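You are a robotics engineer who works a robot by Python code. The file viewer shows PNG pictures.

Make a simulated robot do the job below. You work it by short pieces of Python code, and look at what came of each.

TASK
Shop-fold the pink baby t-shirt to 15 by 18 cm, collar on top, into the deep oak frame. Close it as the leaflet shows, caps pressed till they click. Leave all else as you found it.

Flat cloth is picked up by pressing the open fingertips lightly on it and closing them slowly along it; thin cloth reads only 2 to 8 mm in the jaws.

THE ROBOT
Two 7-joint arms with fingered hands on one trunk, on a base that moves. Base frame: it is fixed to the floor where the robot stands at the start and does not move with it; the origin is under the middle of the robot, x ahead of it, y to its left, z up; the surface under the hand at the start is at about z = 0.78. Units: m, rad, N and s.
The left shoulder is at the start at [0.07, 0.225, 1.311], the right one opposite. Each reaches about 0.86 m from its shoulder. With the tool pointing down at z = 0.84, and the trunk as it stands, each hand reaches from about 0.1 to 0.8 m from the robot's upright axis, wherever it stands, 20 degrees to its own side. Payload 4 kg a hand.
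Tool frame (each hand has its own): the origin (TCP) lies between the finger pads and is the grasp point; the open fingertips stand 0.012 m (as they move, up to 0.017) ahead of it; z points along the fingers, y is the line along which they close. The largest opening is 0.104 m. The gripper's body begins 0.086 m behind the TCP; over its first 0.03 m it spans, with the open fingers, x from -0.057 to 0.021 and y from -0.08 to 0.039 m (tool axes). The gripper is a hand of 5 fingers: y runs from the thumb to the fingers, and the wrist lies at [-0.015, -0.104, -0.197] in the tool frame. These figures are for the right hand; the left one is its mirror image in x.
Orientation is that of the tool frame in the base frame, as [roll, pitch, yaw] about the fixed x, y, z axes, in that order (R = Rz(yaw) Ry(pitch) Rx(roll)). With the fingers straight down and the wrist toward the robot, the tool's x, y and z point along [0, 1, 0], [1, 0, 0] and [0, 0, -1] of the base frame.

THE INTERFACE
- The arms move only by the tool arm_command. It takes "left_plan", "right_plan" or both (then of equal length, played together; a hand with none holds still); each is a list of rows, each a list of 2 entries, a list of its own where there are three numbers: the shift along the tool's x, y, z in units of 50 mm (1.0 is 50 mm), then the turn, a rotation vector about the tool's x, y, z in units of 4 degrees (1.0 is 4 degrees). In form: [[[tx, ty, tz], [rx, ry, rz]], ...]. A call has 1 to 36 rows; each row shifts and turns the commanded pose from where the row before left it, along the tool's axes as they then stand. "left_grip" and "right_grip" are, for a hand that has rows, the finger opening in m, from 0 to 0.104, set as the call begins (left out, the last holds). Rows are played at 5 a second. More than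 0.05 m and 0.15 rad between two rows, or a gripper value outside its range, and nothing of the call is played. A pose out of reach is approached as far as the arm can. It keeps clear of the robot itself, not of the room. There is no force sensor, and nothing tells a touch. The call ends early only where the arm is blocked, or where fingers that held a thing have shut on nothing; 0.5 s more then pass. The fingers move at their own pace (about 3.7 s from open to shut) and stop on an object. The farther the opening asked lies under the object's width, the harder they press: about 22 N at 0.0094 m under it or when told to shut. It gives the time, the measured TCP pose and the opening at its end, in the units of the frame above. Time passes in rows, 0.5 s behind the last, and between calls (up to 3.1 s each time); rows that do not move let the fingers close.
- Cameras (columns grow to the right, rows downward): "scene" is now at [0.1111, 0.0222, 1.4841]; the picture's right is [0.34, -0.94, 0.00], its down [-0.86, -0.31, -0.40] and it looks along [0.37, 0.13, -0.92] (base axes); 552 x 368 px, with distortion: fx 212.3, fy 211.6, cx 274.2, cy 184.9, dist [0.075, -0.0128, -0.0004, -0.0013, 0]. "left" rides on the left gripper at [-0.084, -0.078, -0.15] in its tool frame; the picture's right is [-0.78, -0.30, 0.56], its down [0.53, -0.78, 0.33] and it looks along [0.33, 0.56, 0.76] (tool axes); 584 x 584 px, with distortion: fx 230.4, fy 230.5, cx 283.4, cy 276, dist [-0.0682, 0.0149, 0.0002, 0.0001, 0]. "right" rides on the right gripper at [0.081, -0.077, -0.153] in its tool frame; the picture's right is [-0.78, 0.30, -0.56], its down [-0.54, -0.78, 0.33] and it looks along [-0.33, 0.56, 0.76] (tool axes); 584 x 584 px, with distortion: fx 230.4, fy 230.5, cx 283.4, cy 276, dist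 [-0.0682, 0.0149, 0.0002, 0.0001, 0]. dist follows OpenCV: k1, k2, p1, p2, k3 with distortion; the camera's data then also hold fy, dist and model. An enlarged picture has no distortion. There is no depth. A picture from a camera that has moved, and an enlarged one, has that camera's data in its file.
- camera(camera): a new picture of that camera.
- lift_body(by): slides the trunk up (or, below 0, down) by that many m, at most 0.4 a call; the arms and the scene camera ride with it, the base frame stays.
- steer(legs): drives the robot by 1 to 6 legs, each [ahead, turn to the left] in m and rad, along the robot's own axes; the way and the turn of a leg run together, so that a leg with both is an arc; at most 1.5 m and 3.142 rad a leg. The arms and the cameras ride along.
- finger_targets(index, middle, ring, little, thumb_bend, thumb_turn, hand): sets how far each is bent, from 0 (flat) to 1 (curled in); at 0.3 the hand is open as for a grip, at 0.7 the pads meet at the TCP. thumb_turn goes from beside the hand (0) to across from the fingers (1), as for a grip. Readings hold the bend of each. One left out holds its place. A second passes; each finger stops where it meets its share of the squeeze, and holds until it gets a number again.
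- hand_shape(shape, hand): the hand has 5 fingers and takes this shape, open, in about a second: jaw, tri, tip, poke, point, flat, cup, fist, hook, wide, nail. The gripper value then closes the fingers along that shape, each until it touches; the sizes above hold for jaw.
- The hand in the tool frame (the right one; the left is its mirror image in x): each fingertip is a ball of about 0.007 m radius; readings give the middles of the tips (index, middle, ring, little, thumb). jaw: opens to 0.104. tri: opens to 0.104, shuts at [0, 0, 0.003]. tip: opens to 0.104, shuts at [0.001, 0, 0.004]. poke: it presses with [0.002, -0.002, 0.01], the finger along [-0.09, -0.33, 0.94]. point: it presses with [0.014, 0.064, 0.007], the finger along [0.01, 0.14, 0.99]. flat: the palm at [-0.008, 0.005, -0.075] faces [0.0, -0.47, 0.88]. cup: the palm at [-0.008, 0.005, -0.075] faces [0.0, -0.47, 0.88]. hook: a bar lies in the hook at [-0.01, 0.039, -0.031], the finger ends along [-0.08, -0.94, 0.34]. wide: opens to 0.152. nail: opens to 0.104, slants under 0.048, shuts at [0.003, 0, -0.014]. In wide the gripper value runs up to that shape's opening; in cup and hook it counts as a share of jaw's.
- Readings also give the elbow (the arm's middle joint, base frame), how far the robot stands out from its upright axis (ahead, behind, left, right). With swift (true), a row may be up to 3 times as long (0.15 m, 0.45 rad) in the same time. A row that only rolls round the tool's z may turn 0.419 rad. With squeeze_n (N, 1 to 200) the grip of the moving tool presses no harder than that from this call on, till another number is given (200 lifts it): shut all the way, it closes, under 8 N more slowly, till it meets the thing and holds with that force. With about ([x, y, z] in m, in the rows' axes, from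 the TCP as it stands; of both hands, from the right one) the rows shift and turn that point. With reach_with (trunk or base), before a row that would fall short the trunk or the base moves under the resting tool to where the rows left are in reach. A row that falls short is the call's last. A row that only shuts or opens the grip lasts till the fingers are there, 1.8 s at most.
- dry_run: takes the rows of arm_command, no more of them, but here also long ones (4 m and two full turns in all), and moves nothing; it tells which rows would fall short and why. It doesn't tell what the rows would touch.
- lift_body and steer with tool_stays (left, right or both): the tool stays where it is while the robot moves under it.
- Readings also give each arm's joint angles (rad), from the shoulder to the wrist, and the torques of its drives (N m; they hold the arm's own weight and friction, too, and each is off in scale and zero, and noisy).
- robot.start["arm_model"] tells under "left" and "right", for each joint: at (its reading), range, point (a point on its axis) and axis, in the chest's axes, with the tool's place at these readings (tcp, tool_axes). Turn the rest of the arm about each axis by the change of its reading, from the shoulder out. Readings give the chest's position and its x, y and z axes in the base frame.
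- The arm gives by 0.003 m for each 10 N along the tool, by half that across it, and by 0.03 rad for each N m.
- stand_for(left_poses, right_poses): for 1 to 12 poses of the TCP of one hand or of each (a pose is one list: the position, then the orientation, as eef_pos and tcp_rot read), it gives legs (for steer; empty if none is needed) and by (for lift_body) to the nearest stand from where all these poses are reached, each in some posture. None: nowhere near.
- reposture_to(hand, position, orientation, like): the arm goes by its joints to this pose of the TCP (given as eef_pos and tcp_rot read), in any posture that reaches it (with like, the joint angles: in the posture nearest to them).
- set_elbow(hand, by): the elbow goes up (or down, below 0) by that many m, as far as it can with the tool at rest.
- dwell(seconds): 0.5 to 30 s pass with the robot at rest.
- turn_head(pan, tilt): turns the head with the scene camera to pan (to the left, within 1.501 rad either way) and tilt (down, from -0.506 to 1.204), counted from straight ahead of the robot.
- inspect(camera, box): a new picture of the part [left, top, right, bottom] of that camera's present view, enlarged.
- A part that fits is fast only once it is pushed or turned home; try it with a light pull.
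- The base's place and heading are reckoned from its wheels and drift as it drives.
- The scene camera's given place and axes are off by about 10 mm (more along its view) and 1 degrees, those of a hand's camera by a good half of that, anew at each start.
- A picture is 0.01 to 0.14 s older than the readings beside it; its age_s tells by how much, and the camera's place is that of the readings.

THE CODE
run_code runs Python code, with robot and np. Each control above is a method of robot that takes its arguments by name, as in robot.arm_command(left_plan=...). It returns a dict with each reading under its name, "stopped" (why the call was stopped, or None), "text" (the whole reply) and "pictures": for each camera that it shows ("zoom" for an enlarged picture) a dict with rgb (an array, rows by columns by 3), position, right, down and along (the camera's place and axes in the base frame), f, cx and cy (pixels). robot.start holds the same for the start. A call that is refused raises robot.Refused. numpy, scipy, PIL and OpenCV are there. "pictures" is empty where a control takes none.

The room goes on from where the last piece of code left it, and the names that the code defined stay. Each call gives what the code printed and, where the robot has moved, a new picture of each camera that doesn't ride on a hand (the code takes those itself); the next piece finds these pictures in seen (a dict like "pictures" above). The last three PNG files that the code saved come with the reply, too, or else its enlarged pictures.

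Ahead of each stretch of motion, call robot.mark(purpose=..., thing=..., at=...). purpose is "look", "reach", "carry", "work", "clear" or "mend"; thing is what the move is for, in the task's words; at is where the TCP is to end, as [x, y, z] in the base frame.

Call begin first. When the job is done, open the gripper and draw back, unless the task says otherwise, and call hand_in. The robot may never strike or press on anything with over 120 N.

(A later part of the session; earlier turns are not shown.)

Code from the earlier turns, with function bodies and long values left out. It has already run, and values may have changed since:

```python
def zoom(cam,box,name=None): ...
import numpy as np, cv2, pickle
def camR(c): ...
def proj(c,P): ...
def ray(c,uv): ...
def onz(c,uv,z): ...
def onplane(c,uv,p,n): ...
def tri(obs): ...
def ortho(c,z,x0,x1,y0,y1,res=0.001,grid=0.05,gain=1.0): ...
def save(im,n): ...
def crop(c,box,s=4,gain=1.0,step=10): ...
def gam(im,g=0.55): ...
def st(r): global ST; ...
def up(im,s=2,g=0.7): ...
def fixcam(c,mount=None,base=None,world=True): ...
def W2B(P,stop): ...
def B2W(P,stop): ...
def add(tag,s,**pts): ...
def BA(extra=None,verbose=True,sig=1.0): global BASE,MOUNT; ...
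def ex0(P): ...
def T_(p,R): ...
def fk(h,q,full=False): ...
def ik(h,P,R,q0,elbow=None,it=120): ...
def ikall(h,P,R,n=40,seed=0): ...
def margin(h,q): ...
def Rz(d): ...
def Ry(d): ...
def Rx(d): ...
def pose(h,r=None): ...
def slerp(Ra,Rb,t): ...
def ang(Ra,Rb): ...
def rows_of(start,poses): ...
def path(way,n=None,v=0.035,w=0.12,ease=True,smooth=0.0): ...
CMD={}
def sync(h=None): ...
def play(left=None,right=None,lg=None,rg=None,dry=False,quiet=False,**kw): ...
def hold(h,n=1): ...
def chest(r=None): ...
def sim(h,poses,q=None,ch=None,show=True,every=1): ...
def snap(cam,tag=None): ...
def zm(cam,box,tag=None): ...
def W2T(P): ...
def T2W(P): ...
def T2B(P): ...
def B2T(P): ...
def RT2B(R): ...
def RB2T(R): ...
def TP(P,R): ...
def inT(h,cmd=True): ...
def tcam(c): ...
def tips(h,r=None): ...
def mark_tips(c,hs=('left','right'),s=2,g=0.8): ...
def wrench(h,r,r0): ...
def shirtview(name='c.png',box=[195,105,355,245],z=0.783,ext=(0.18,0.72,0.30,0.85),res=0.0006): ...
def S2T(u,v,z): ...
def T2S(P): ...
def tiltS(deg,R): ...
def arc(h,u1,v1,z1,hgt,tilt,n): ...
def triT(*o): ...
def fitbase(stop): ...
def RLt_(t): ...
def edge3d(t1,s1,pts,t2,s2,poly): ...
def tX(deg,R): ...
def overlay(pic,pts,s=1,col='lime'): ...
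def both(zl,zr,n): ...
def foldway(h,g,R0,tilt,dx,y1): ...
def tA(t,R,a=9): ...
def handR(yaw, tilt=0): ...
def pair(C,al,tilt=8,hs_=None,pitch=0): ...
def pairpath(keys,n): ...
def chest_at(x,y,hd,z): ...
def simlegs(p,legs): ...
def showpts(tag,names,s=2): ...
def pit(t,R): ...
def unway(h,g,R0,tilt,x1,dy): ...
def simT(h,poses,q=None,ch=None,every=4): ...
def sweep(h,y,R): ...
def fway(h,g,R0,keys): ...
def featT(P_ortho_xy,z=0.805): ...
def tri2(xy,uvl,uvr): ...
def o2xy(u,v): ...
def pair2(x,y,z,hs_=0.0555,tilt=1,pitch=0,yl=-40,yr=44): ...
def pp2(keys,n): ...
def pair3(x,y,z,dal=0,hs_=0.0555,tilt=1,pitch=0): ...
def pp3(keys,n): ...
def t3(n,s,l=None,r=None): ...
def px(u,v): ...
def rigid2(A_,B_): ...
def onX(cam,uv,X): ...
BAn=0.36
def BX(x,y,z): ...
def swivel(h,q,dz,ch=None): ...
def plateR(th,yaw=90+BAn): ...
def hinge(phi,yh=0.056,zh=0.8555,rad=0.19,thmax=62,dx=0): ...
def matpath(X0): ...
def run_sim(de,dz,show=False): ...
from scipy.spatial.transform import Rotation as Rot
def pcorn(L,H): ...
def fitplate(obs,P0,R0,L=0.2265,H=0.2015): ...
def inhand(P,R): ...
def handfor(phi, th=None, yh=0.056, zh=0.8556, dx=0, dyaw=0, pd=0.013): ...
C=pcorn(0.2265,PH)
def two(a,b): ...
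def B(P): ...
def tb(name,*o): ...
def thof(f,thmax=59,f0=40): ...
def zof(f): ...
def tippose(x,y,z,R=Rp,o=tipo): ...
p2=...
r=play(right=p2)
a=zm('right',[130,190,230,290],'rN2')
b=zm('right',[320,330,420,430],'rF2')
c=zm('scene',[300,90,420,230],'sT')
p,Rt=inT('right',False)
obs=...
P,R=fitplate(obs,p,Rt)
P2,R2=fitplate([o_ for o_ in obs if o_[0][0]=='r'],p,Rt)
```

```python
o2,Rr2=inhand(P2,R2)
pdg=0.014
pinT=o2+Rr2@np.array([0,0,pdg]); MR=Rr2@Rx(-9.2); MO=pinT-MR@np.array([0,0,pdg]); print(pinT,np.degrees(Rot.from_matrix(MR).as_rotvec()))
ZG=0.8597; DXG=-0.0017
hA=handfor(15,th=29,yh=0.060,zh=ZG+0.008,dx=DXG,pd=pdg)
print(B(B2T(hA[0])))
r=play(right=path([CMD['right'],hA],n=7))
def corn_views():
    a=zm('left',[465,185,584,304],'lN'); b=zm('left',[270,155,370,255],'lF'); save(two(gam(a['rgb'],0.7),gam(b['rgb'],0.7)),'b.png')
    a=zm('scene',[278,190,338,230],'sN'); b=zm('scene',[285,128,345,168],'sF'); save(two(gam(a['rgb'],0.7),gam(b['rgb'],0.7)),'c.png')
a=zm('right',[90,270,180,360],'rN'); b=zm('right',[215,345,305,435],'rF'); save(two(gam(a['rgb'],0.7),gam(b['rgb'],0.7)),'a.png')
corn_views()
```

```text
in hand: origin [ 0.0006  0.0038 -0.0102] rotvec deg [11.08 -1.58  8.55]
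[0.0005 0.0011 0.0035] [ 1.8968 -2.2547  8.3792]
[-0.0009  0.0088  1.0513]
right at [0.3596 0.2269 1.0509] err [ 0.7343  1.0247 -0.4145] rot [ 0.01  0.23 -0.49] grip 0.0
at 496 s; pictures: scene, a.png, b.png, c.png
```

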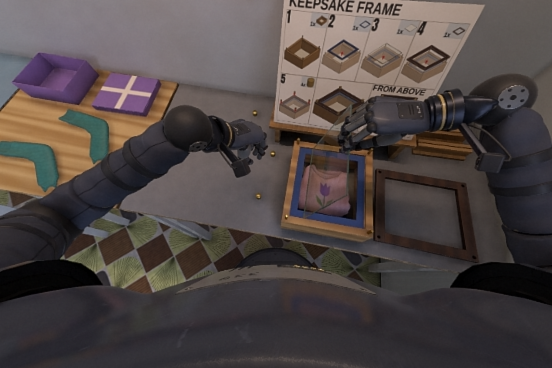

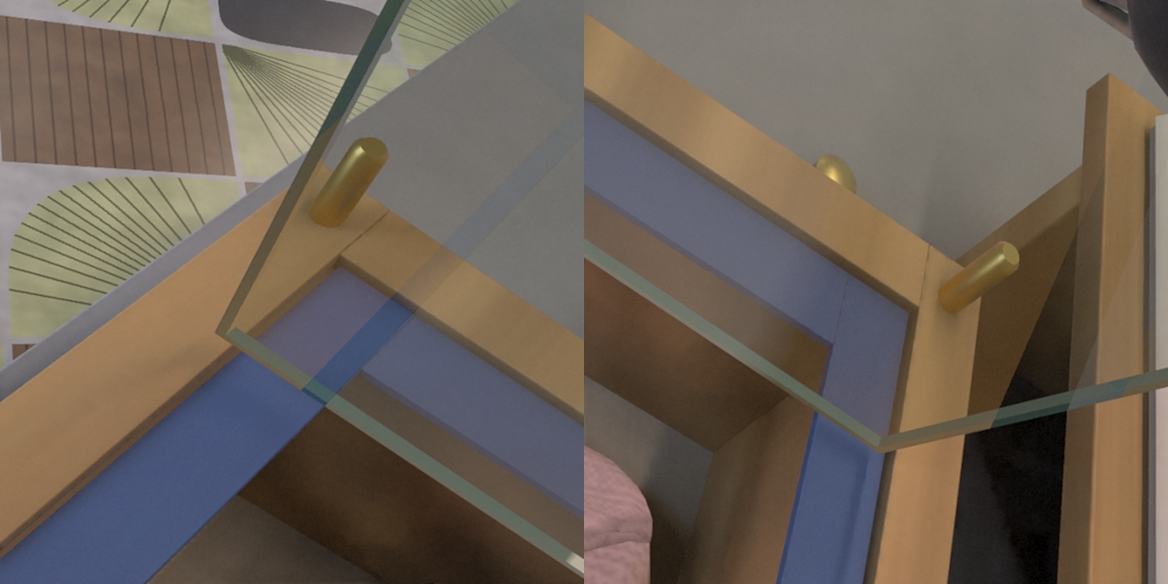

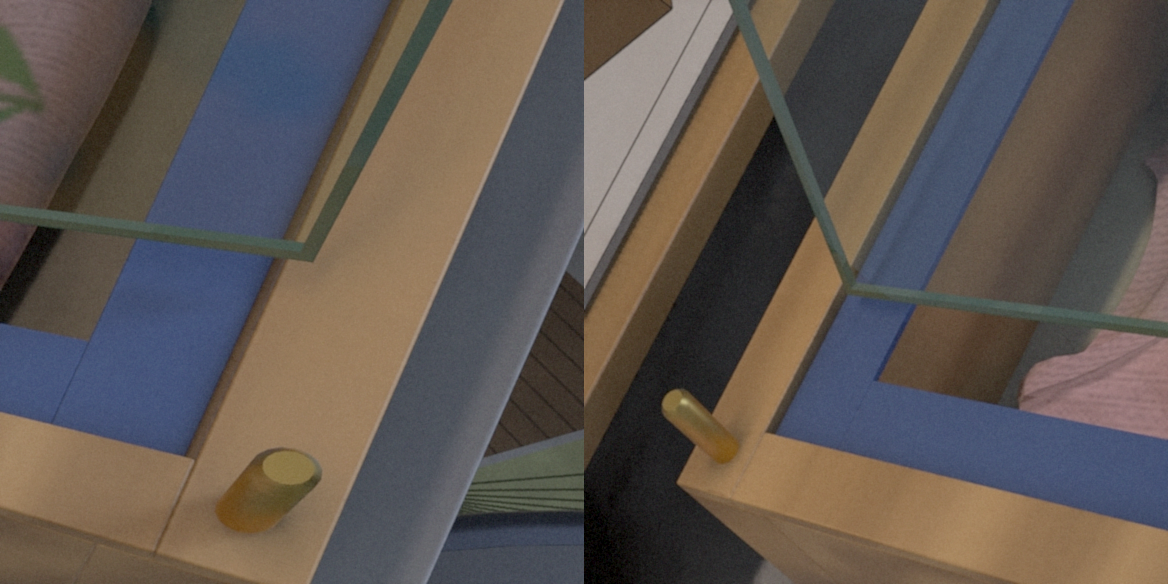

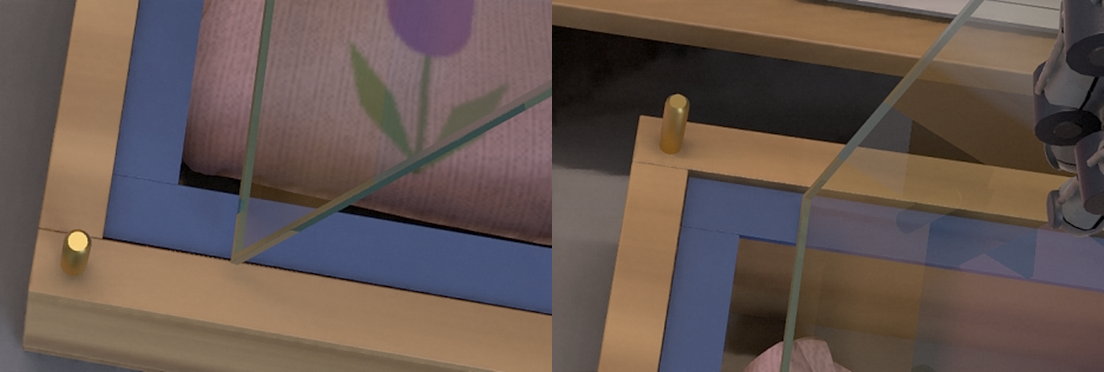

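```python
bl=tb('BL ls',('lN',(314,262)),('sN',(231,262))); tb('BL lr',('lN',(314,262)),('rN',(215,332)));tb('BL sr',('sN',(231,262)),('rN',(215,332)))
br=tb('BR ls',('lF',(265,293)),('sF',(251,193))); tb('BR lr',('lF',(265,293)),('rF',(298,453)));tb('BR sr',('sF',(251,193)),('rF',(298,453)))
tb('rebNL lr',('lN',(191,459)),('rN',(340,257))); tb('rebNL sr',('sN',(104,236)),('rN',(340,257)))
tb('rebFL lr',('lF',(182,433)),('rF',(919-584,307))); tb('rebFL sr',('sF',(135,169)),('rF',(919-584,307)))
print(B(inT('right',False)[0]))
```

```text
BL ls [-0.1185  0.0633  0.8687] [0.0001, 0.0001]
BL lr [-0.1188  0.0647  0.8712] [0.0005, 0.0005]
BL sr [-0.1192  0.0636  0.8724] [0.0002, 0.0002]
BR ls [0.1105 0.0616 0.8624] [0.0004, 0.0004]
BR lr [0.1081 0.0631 0.8652] [0.0004, 0.0004]
BR sr [0.1077 0.0622 0.8668] [0.0002, 0.0002]
rebNL lr [-0.1151  0.103   0.8644] [0.0005, 0.0005]
rebNL sr [-0.1158  0.1013  0.866 ] [0.0005, 0.0005]
rebFL lr [0.1118 0.1035 0.8647] [0.0005, 0.0005]
rebFL sr [0.111  0.102  0.8666] [0.0001, 0.0001]
[-0.0001  0.0097  1.0509]
at 496 s; pictures: none, as the robot has not moved
```

```python
def corr(h,dR,dP,about):
    P,R=inT(h); c=P+R@about
    R2=dR@R; return TP(c+np.array(dP)-R2@about,R2)
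hB=corr('right',Rz(0.4)@Ry(-1.45),[-0.0010,0,-0.002],pinT)
r=play(right=path([CMD['right'],hB],n=4))
a=zm('right',[90,270,180,360],'rN'); b=zm('right',[215,345,305,435],'rF'); save(two(gam(a['rgb'],0.7),gam(b['rgb'],0.7)),'a.png')
corn_views()
```

```text
right at [0.3582 0.2263 1.0496] err [0.3758 0.51   0.2669] rot [-0.04  0.39 -0.44] grip 0.0
at 497 s; pictures: scene, a.png, b.png, c.png
```

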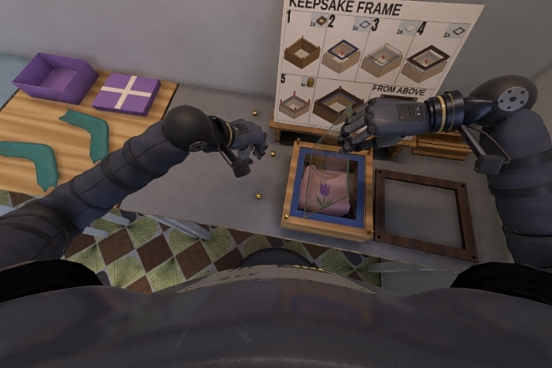

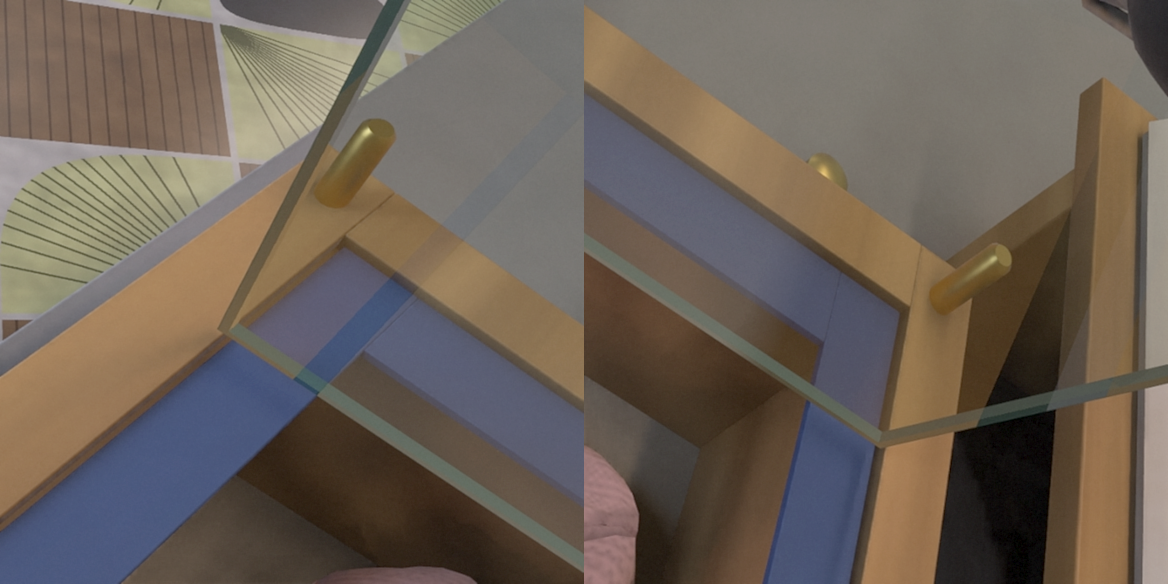

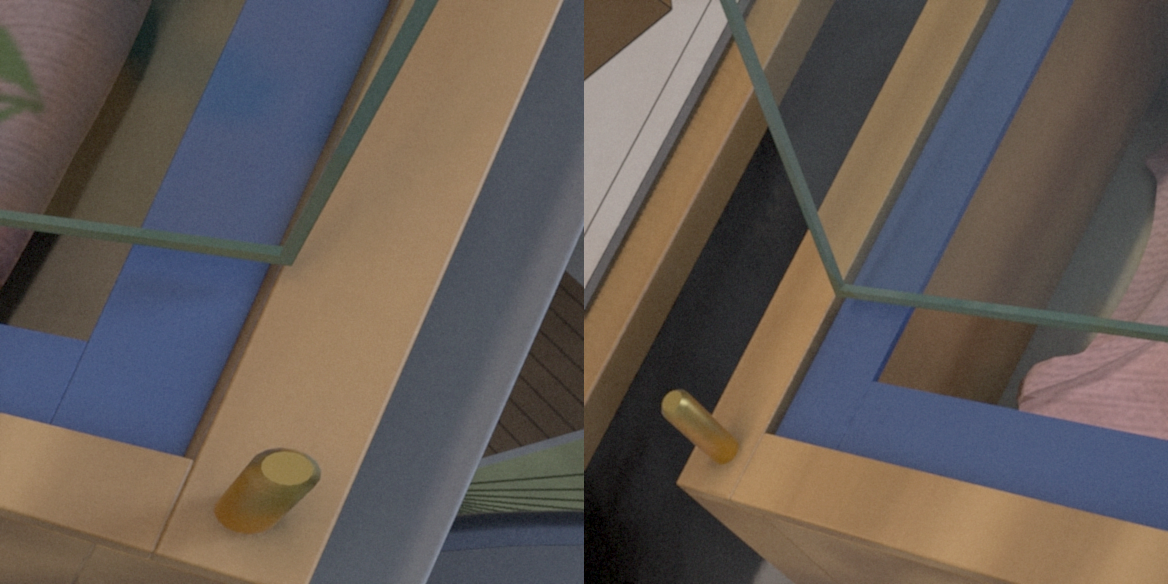

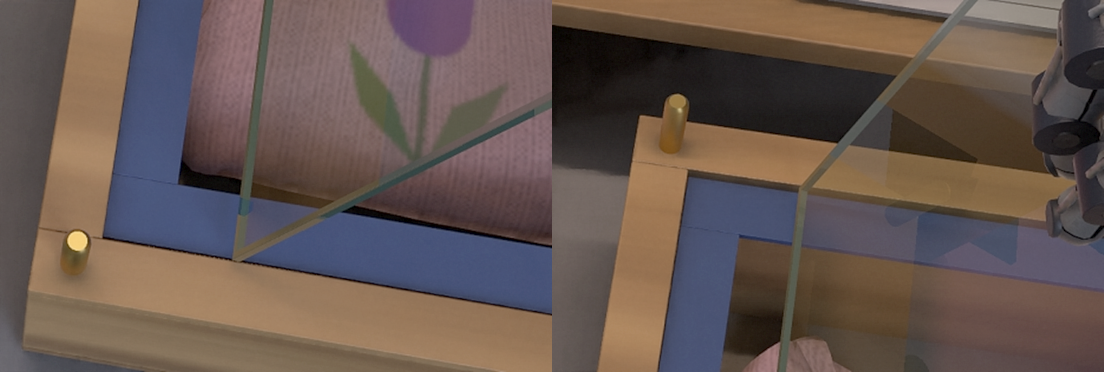

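```python
bl=tb('BL ls',('lN',(292,265)),('sN',(232,261))); tb('BL lr',('lN',(292,265)),('rN',(218,329)));tb('BL sr',('sN',(232,261)),('rN',(218,329)))
br=tb('BR ls',('lF',(254,293)),('sF',(247,188))); tb('BR lr',('lF',(254,293)),('rF',(297,447)));tb('BR sr',('sF',(247,188)),('rF',(297,447)))
print(B(inT('right',False)[0]), B(inT('right')[0]))
```

```text
BL ls [-0.1166  0.0623  0.8644] [0.0003, 0.0003]
BL lr [-0.1166  0.0638  0.8677] [0.0004, 0.0004]
BL sr [-0.1174  0.0631  0.8681] [0.0006, 0.0006]
BR ls [0.1107 0.0634 0.8652] [0.0, 0.0]
BR lr [0.1096 0.0643 0.867 ] [0.0003, 0.0003]
BR sr [0.1091 0.0636 0.868 ] [0.0002, 0.0002]
[-0.0016  0.0093  1.0496] [-0.002   0.0088  1.0493]
at 497 s; pictures: none, as the robot has not moved
```

```python
Pc,Rc=inT('right'); pin0=Pc+Rc@pinT; rg_=0.1875; Rb=Rz(BAn)
bot0=pin0+Rb@(rg_*np.array([0,np.sin(np.radians(16)),-np.cos(np.radians(16))])+[0.002,0,-0.0063]); print(B(bot0))
def gpose(phi,th,dy=0,dz=0,dx=0):
    R=Rb@Rx(th-29)@Rb.T@Rc
    pin=bot0+Rb@(np.array([dx,dy,dz])+rg_*np.array([0,-np.sin(np.radians(phi)),np.cos(np.radians(phi))]))
    return TP(pin-R@pinT,R)
def gth(f): return np.interp(f,[16,40,88],[29,40,59])
pg=[gpose(16,29,dz=0.0058,dx=-0.001),gpose(16,29,dz=0.005),gpose(16,29,dz=0.003),gpose(16.3,29,dz=0.001)]+[gpose(f,gth(f),dy=-0.003*(f-16)/30,dz=0.0008*(f-16)/30) for f in(17.5,20,23,27,31,36,40,44,46)]
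r=play(right=pg)
print(r['stopped'],np.round(r['right_joint angles'],2),B2T(np.array(r['right_elbow'])))
corn_views(); c=snap('right','r_g6'); save(gam(c['rgb'],0.7),'a.png')
```

```text
[-0.0007  0.0632  0.8603]
right at [0.3673 0.1403 0.9934] err [-0.546   0.6573  0.241 ] rot [ 0.04  0.15 -0.39] grip 0.0
None [-0.15  0.68  0.21  1.83  2.1  -1.54 -1.48] [ 0.0932 -0.146   1.025 ]
at 500 s; pictures: scene, b.png, c.png, a.png
```

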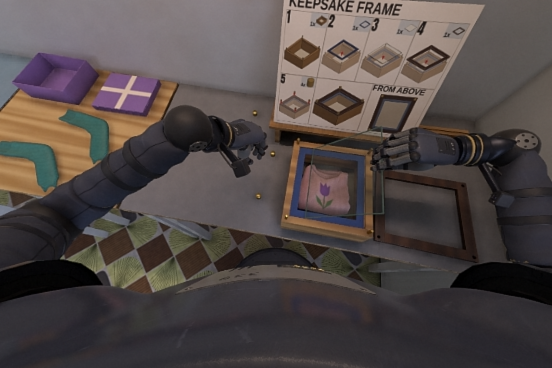

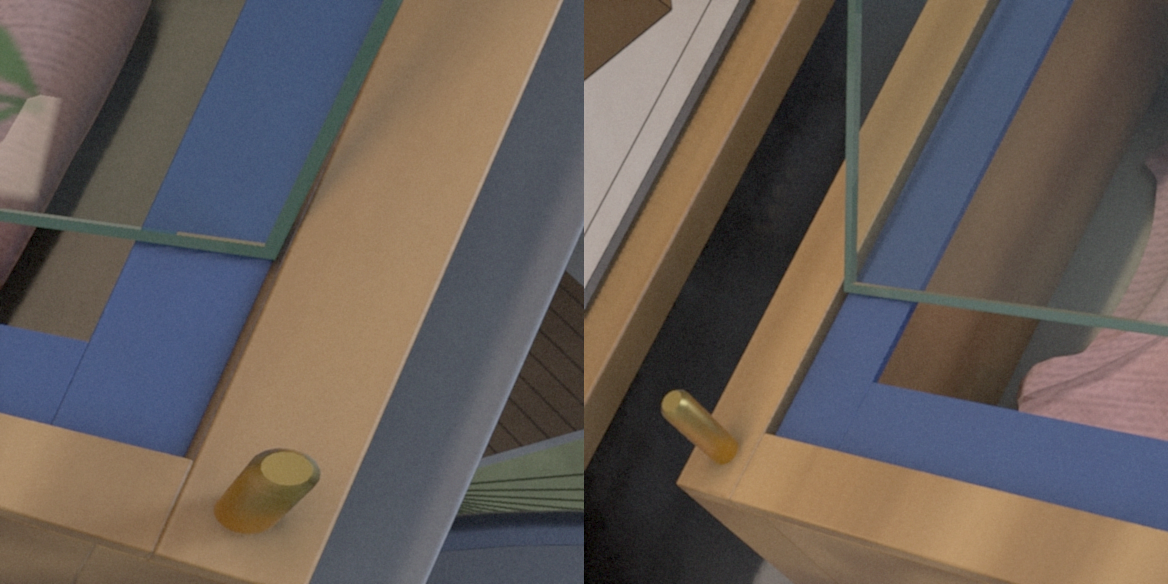

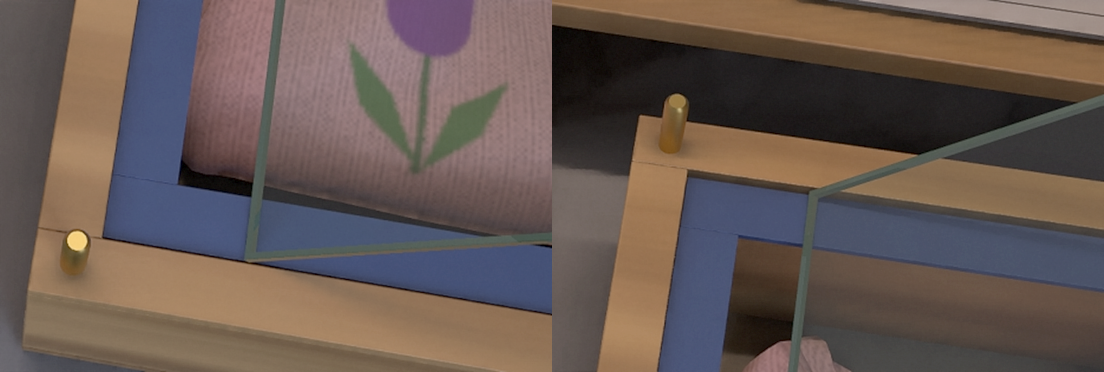

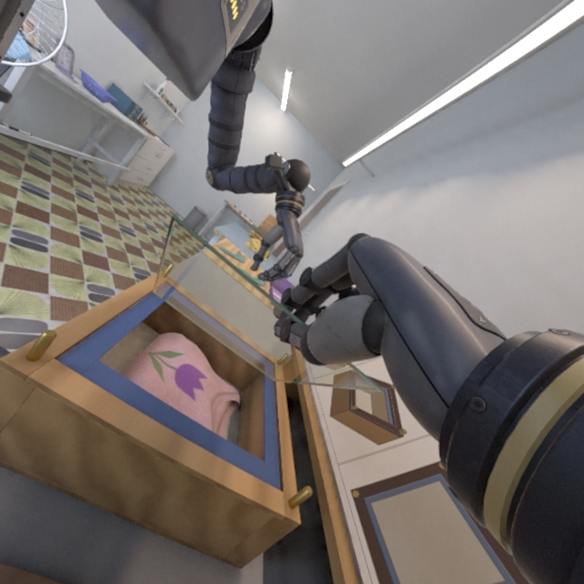

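```python
bl=tb('BL ls',('lN',(274,258)),('sN',(246,259))); br=tb('BR ls',('lF',(261,291)),('sF',(257,191)))
a=zm('right',[130,190,230,290],'rN2'); b=zm('right',[320,330,420,430],'rF2'); save(two(gam(a['rgb'],0.7),gam(b['rgb'],0.7)),'a.png')
c=zm('scene',[340,110,420,163],'sFR'); d=zm('scene',[340,180,420,233],'sNR'); save(two(gam(c['rgb'],0.7),gam(d['rgb'],0.7)),'b.png')
```

```text
BL ls [-0.114   0.0579  0.8587] [0.0, 0.0]
BR ls [0.1139 0.0594 0.8597] [0.0001, 0.0001]
at 500 s; pictures: a.png, b.png
```

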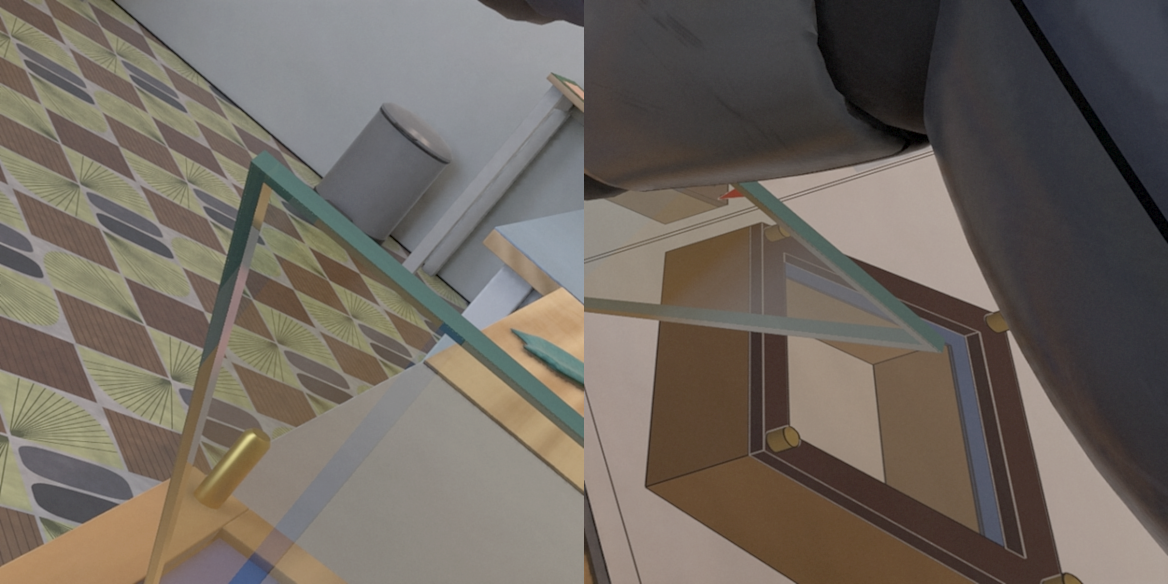

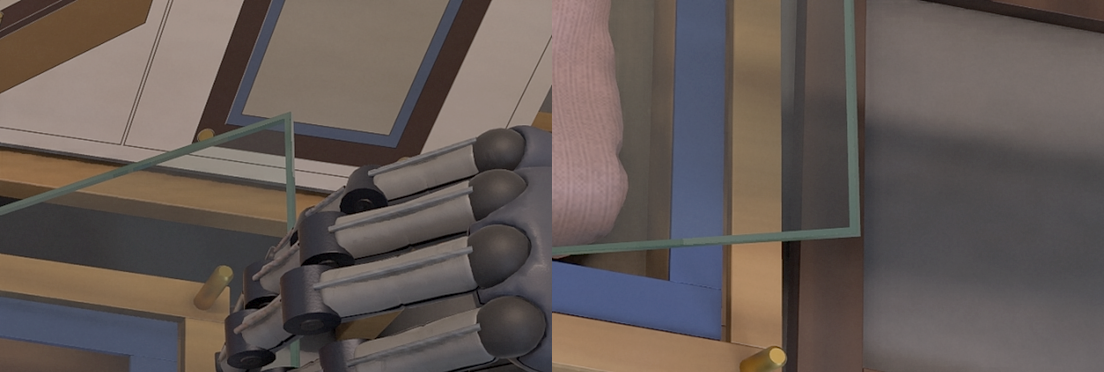

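```python
tb('TL',('rN2',(258,157)),('sNR',(859-552,234))); tb('TR',('rF2',(944-584,347)),('sFR',(291,113))); print(B(inT('right',False)[0]))
for f in (60,80,86.5,88.5): print(f,B(B2T(gpose(f,gth(f),dy=-0.005,dz=0.001)[0])))
```

```text
TL [-0.1147 -0.0876  1.001 ] [0.0006, 0.0006]
TR [ 0.1102 -0.0862  1.0016] [0.0003, 0.0003]
[-0.0005 -0.0772  0.9934]
60 [ 0.     -0.1076  0.9565]
80 [ 0.     -0.13    0.8949]
86.5 [ 0.     -0.1326  0.8736]
88.5 [ 0.     -0.1328  0.867 ]
at 500 s; pictures: none, as the robot has not moved
```

```python
pg=[gpose(f,gth(f),dy=np.interp(f,[46,87],[-0.003,-0.0075]),dz=0.0008) for f in(48,52,57,62,67,72,76,80,83,85,86.4,87.2)]
r=play(right=pg)
print(r['stopped'],np.round(r['right_joint angles'],2),B2T(np.array(r['right_elbow'])),B(inT('right',False)[0]))
corn_views()
a=zm('right',[140,190,240,290],'rN'); b=zm('right',[250,280,400,430],'rF'); save(two(gam(a['rgb'],0.6),gam(b['rgb'],0.6)),'a.png')
```

```text
right at [0.3727 0.0837 0.872 ] err [-0.4518  1.0986  0.8972] rot [ 0.3   0.14 -0.26] grip 0.0
None [-0.02  0.58  0.08  1.1   2.22 -1.88 -2.04] [ 0.1211 -0.1143  1.006 ] [-0.0003 -0.134   0.872 ]
at 502 s; pictures: scene, b.png, c.png, a.png
```

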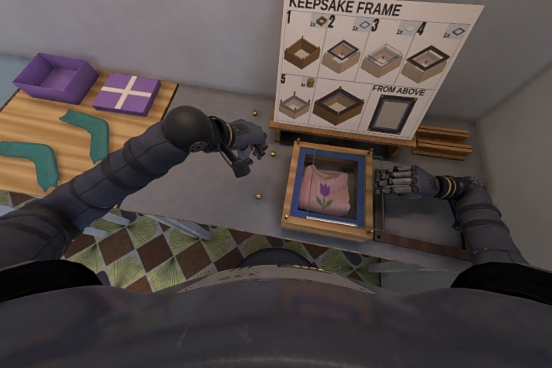

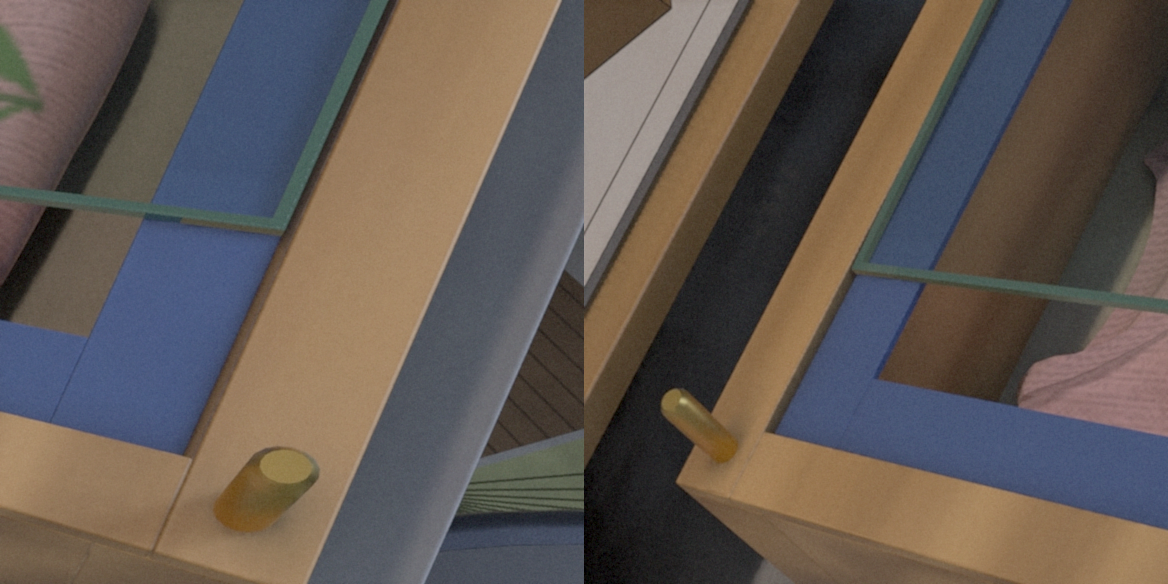

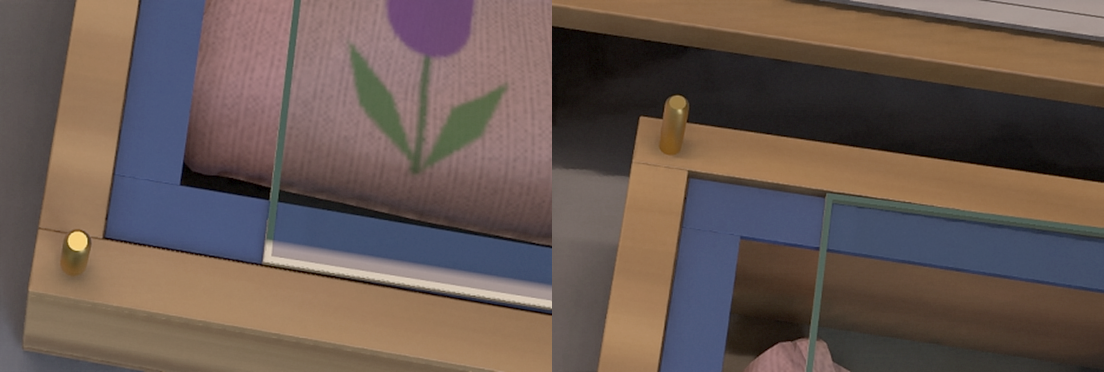

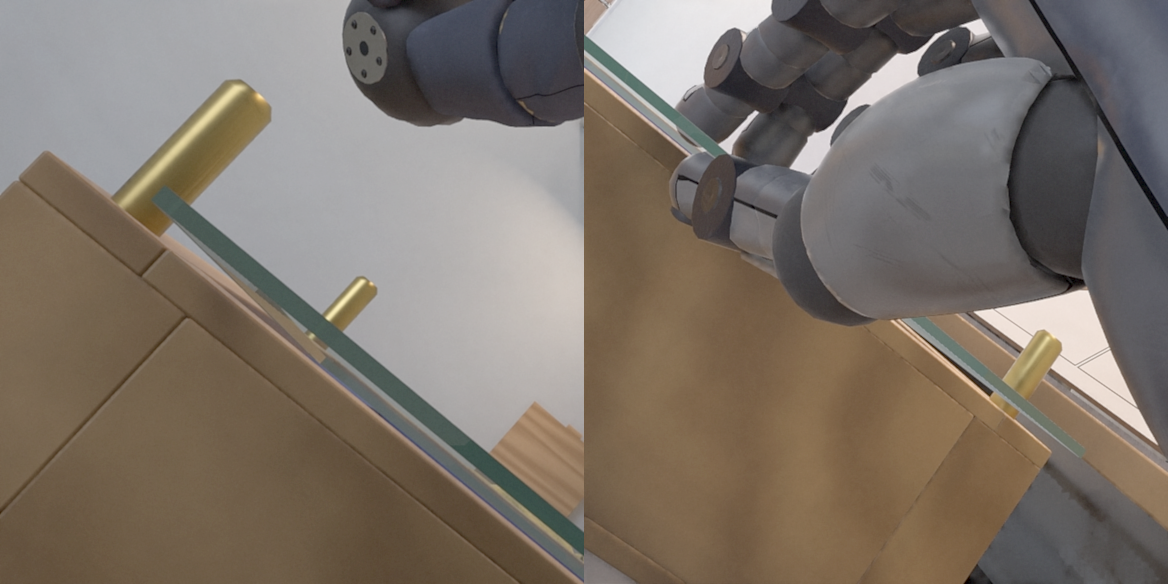

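```python
for yy in(-0.1227,-0.120):
    print([B(onplane(tcam(t),uv,BX(0,yy,0.86),Rb[:,1])) for t,uv in (('rN',(47,151)),('rN',(163,247)),('rN',(584,570)),('rF',(1050-584,452)))])
robot.mark(purpose='work',thing='glass pane, slide into the rebate',at=list(T2W(BX(0,-0.128,0.865))))
tipg=np.array([-0.0036,0.0216,0.004])
P0,R0=inT('right'); print(B(P0+R0@tipg))
def tg(y,z,th,x=-0.0012): return tippose(x,y,z,plateR(th),tipg)
pr=hold('right',4)+path([CMD['right'],TP(P0+[0,-0.012,0.0],R0),tg(-0.152,0.886,48),tg(-0.166,0.879,35),tg(-0.163,0.8725,28)],n=11,smooth=0.3)
simT('right',pr)
r=play(right=pr,rg=0.03)
print(r['stopped'],np.round(r['right_joint angles'],2),B2T(np.array(r['right_elbow'])))
corn_views()
c=zm('right',[130,190,400,460],'r_g8'); save(gam(c['rgb'],0.6),'a.png')
```

```text
[array([-0.1339, -0.1227,  0.8648]), array([-0.1159, -0.1227,  0.8647]), array([-0.0452, -0.1227,  0.8671]), array([ 0.1264, -0.1227,  0.8652])]
[array([-0.1348, -0.12  ,  0.8647]), array([-0.1166, -0.12  ,  0.8646]), array([-0.0449, -0.12  ,  0.8671]), array([ 0.1291, -0.12  ,  0.8651])]
[-0.0001 -0.1209  0.8882]
r 0 e0.000 [-0.02  0.59  0.08  1.1   2.22 -1.89 -2.05] elb [ 0.123 -0.115  1.006] wr [ 0.401 -0.174  0.881]
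r 4 e0.000 [-0.01  0.6   0.08  1.08  2.22 -1.9  -2.05] elb [ 0.124 -0.118  1.008] wr [ 0.4   -0.182  0.881]
r 8 e0.000 [-0.16  0.69  0.15  1.29  2.16 -1.7  -1.9 ] elb [ 0.091 -0.15   1.028] wr [ 0.382 -0.2    0.929]
r 12 e0.000 [-0.28  0.79  0.19  1.5   2.02 -1.52 -1.76] elb [ 0.073 -0.177  1.053] wr [ 0.375 -0.196  0.981]
r 14 e0.000 [-0.29  0.8   0.18  1.55  1.98 -1.48 -1.72] elb [ 0.071 -0.181  1.058] wr [ 0.375 -0.187  0.991]
right at [0.3724 0.0343 0.8666] err [-0.4816  0.6988  0.7088] rot [-0.1  -0.18 -0.18] grip 0.0302
None [-0.3   0.8   0.19  1.56  1.98 -1.47 -1.71] [ 0.0691 -0.181   1.057 ]
at 507 s; pictures: scene, b.png, c.png, a.png
```

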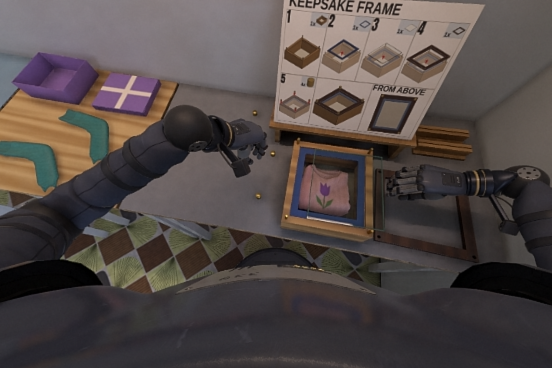

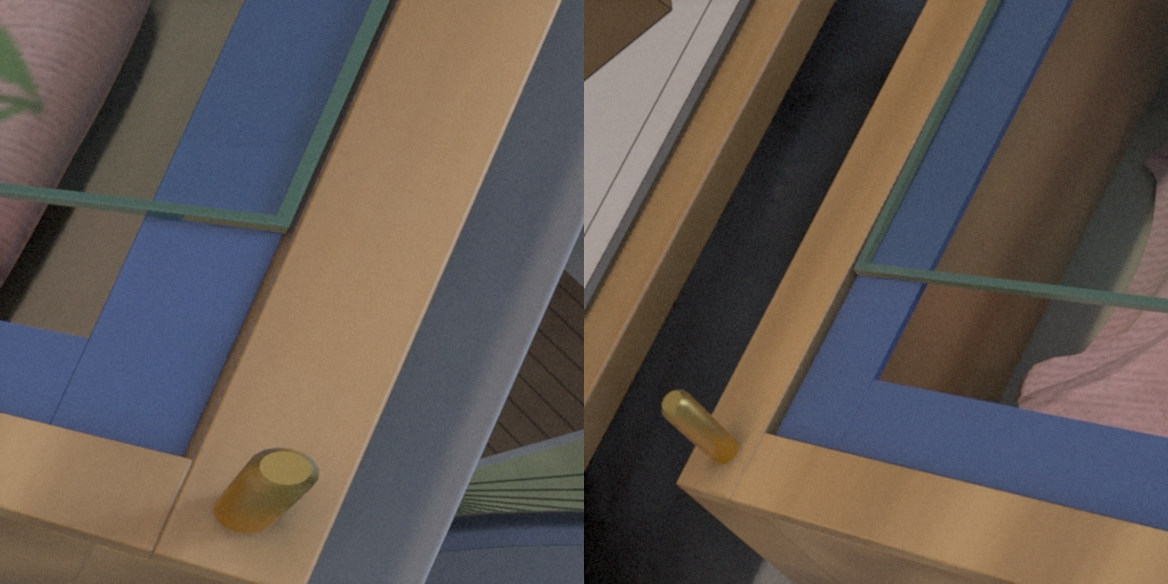

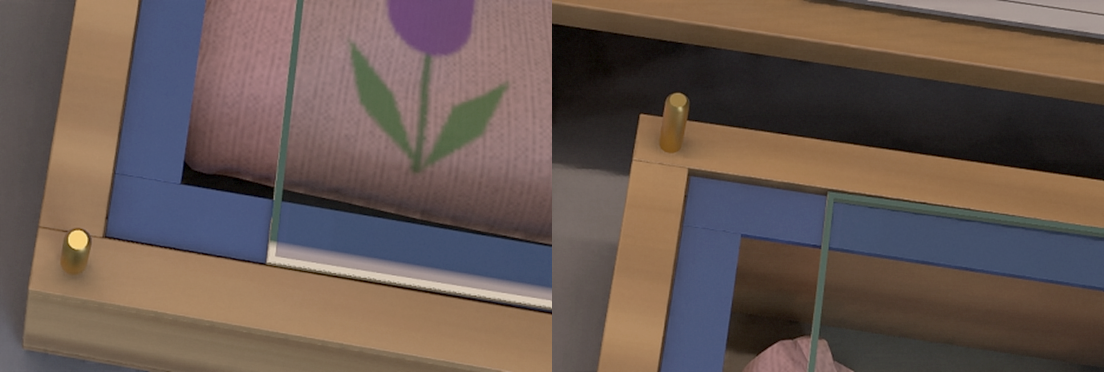

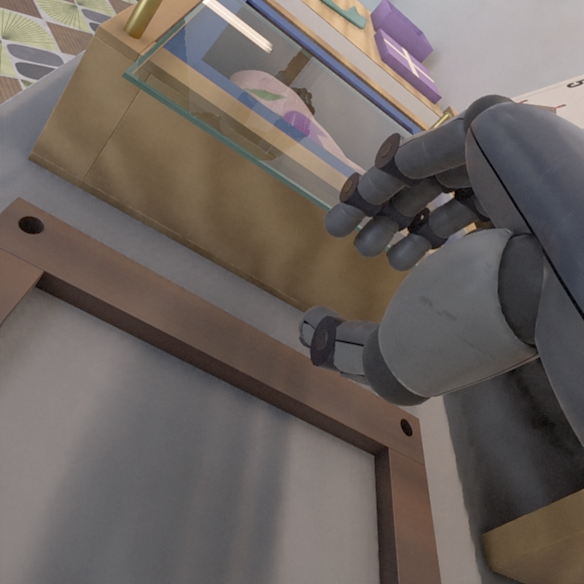

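```python
r0=ST
pq=path([CMD['right'],tg(-0.155,0.8705,28),tg(-0.136,0.8705,28),tg(-0.127,0.8718,28),tg(-0.112,0.8718,28)],n=12)
r=play(right=pq)
print(r['stopped'],[B(t) for t in B2T(tips('right'))],wrench('right',r,r0))
corn_views()
c=zm('right',[100,150,400,450],'r_g9'); d=zm('scene',[335,135,415,235],'s_g9'); save(two(gam(c['rgb'],0.6),gam(d['rgb'],0.7)),'a.png')
```

```text
right at [0.3675 0.0844 0.8657] err [-0.6581  0.018   0.5088] rot [ 0.12 -0.16 -0.3 ] grip 0.03
None [array([-0.0118, -0.1117,  0.8724]), array([ 0.0059, -0.1116,  0.8726]), array([ 0.0219, -0.1115,  0.8754]), array([ 0.0367, -0.1172,  0.8888]), array([-0.0048, -0.1522,  0.8525])] [-1.5442 -4.5765  1.9462]
at 510 s; pictures: scene, b.png, c.png, a.png
```

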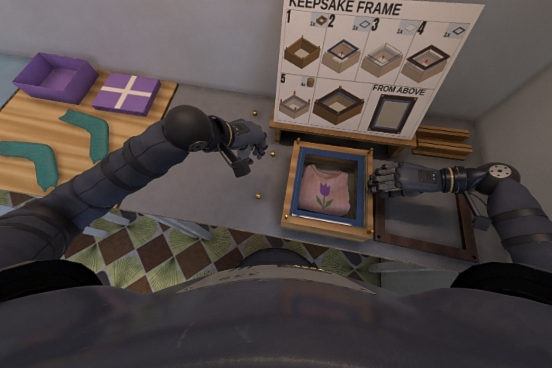

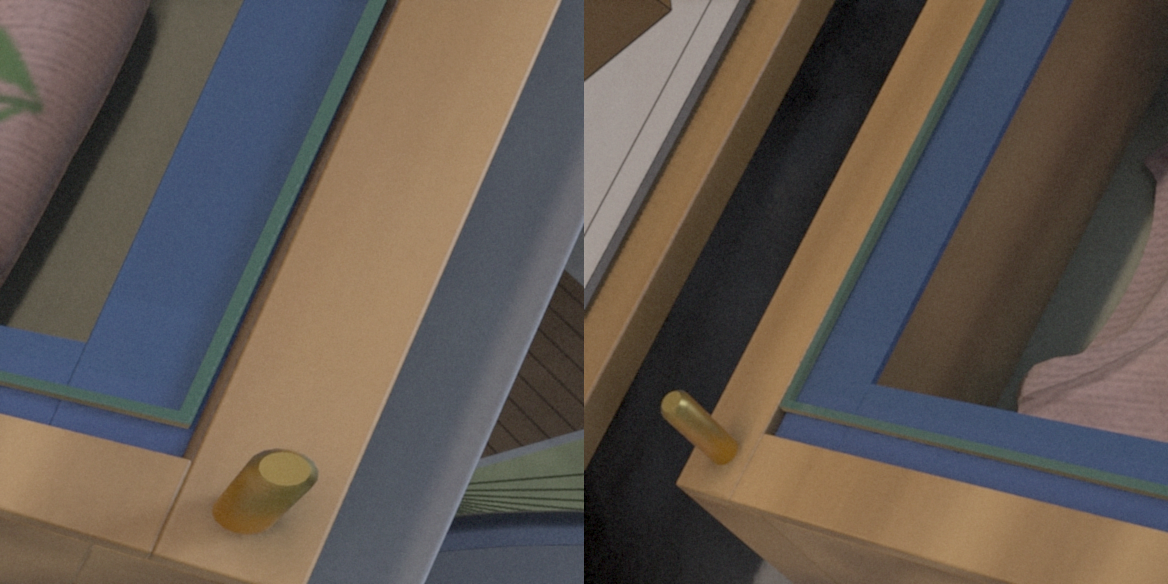

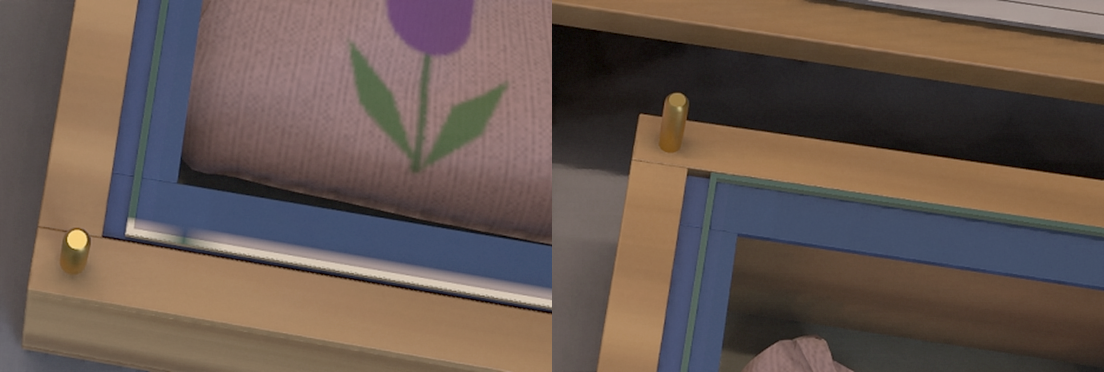

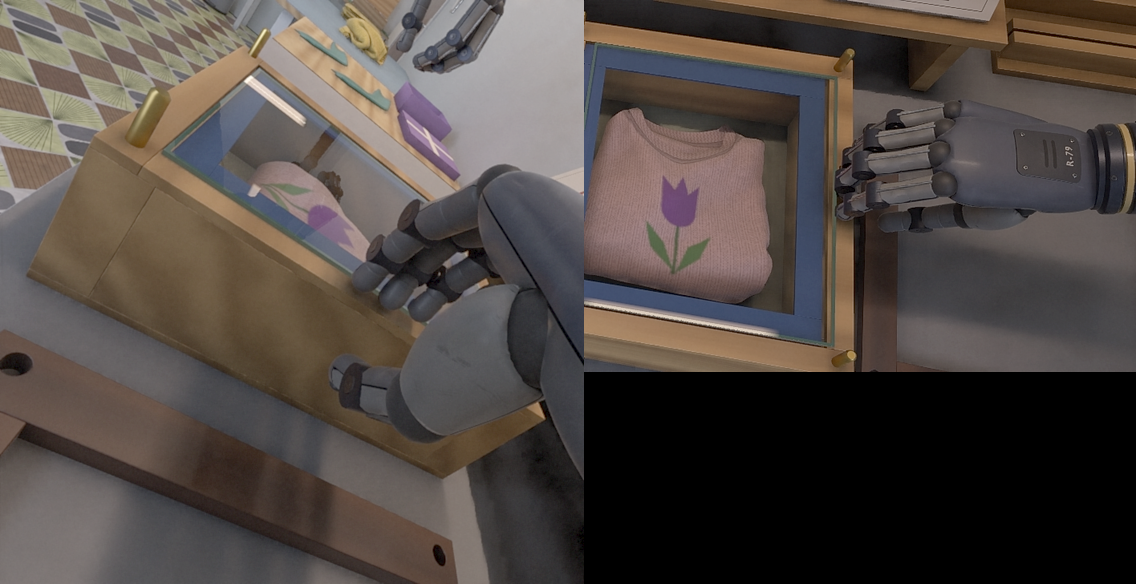

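```python
tb('NL',('lN',(190,424)),('sN',(126,234))); tb('FL',('lF',(198,406)),('sF',(158,173)))
a=zm('scene',[350,205,380,225],'a1'); b=zm('scene',[350,145,380,165],'a2'); save(two(gam(a['rgb'],0.7),gam(b['rgb'],0.7)),'a.png')
a=zm('left',[285,205,325,245],'lF2'); b=zm('left',[480,250,520,290],'lN2'); save(two(gam(a['rgb'],0.7),gam(b['rgb'],0.7)),'b.png')
```

```text
NL [-0.1131  0.0942  0.8593] [0.0001, 0.0001]
FL [0.1141 0.0937 0.8606] [0.0, 0.0]
at 510 s; pictures: a.png, b.png
```

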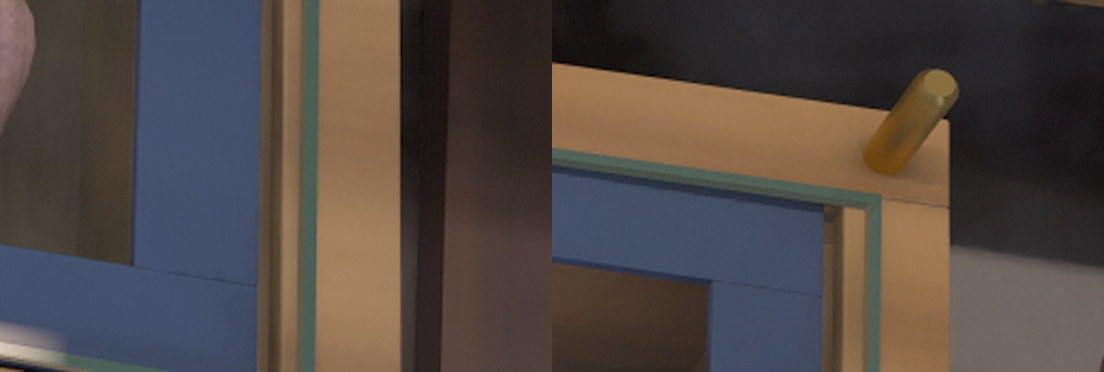

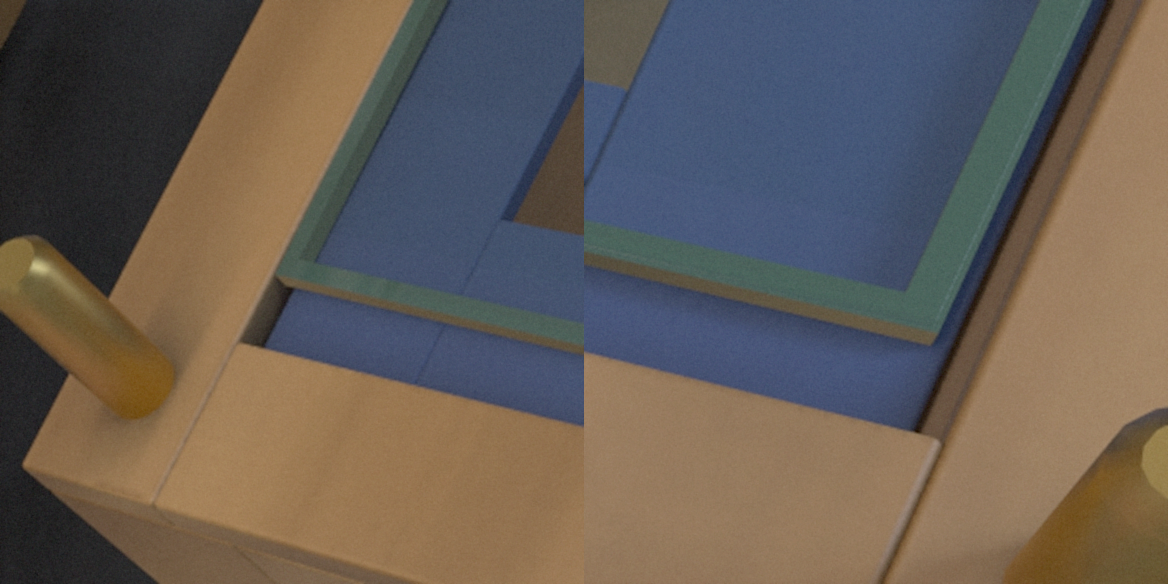

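```python
r0=ST
r=play(right=path([CMD['right'],tg(-0.1053,0.8716,28,x=-0.002)],n=5))
print(r['stopped'],[B(t) for t in B2T(tips('right'))[:2]],wrench('right',r,r0))
a=zm('scene',[350,208,380,228],'a1'); b=zm('scene',[350,145,380,165],'a2'); save(two(gam(a['rgb'],0.7),gam(b['rgb'],0.7)),'a.png')
a=zm('left',[285,205,325,245],'lF2'); b=zm('left',[480,250,520,290],'lN2'); save(two(gam(a['rgb'],0.7),gam(b['rgb'],0.7)),'b.png')
c=zm('right',[130,170,330,370],'r_g10'); save(gam(c['rgb'],0.6),'c.png')
```

```text
right at [0.3662 0.0911 0.8655] err [-0.541   0.1209  0.5088] rot [ 0.12 -0.16 -0.18] grip 0.0308
None [array([-0.0125, -0.1049,  0.8722]), array([ 0.0052, -0.1047,  0.8724])] [ 0.8213  0.8889 -0.5284]
at 511 s; pictures: scene, a.png, b.png, c.png
```

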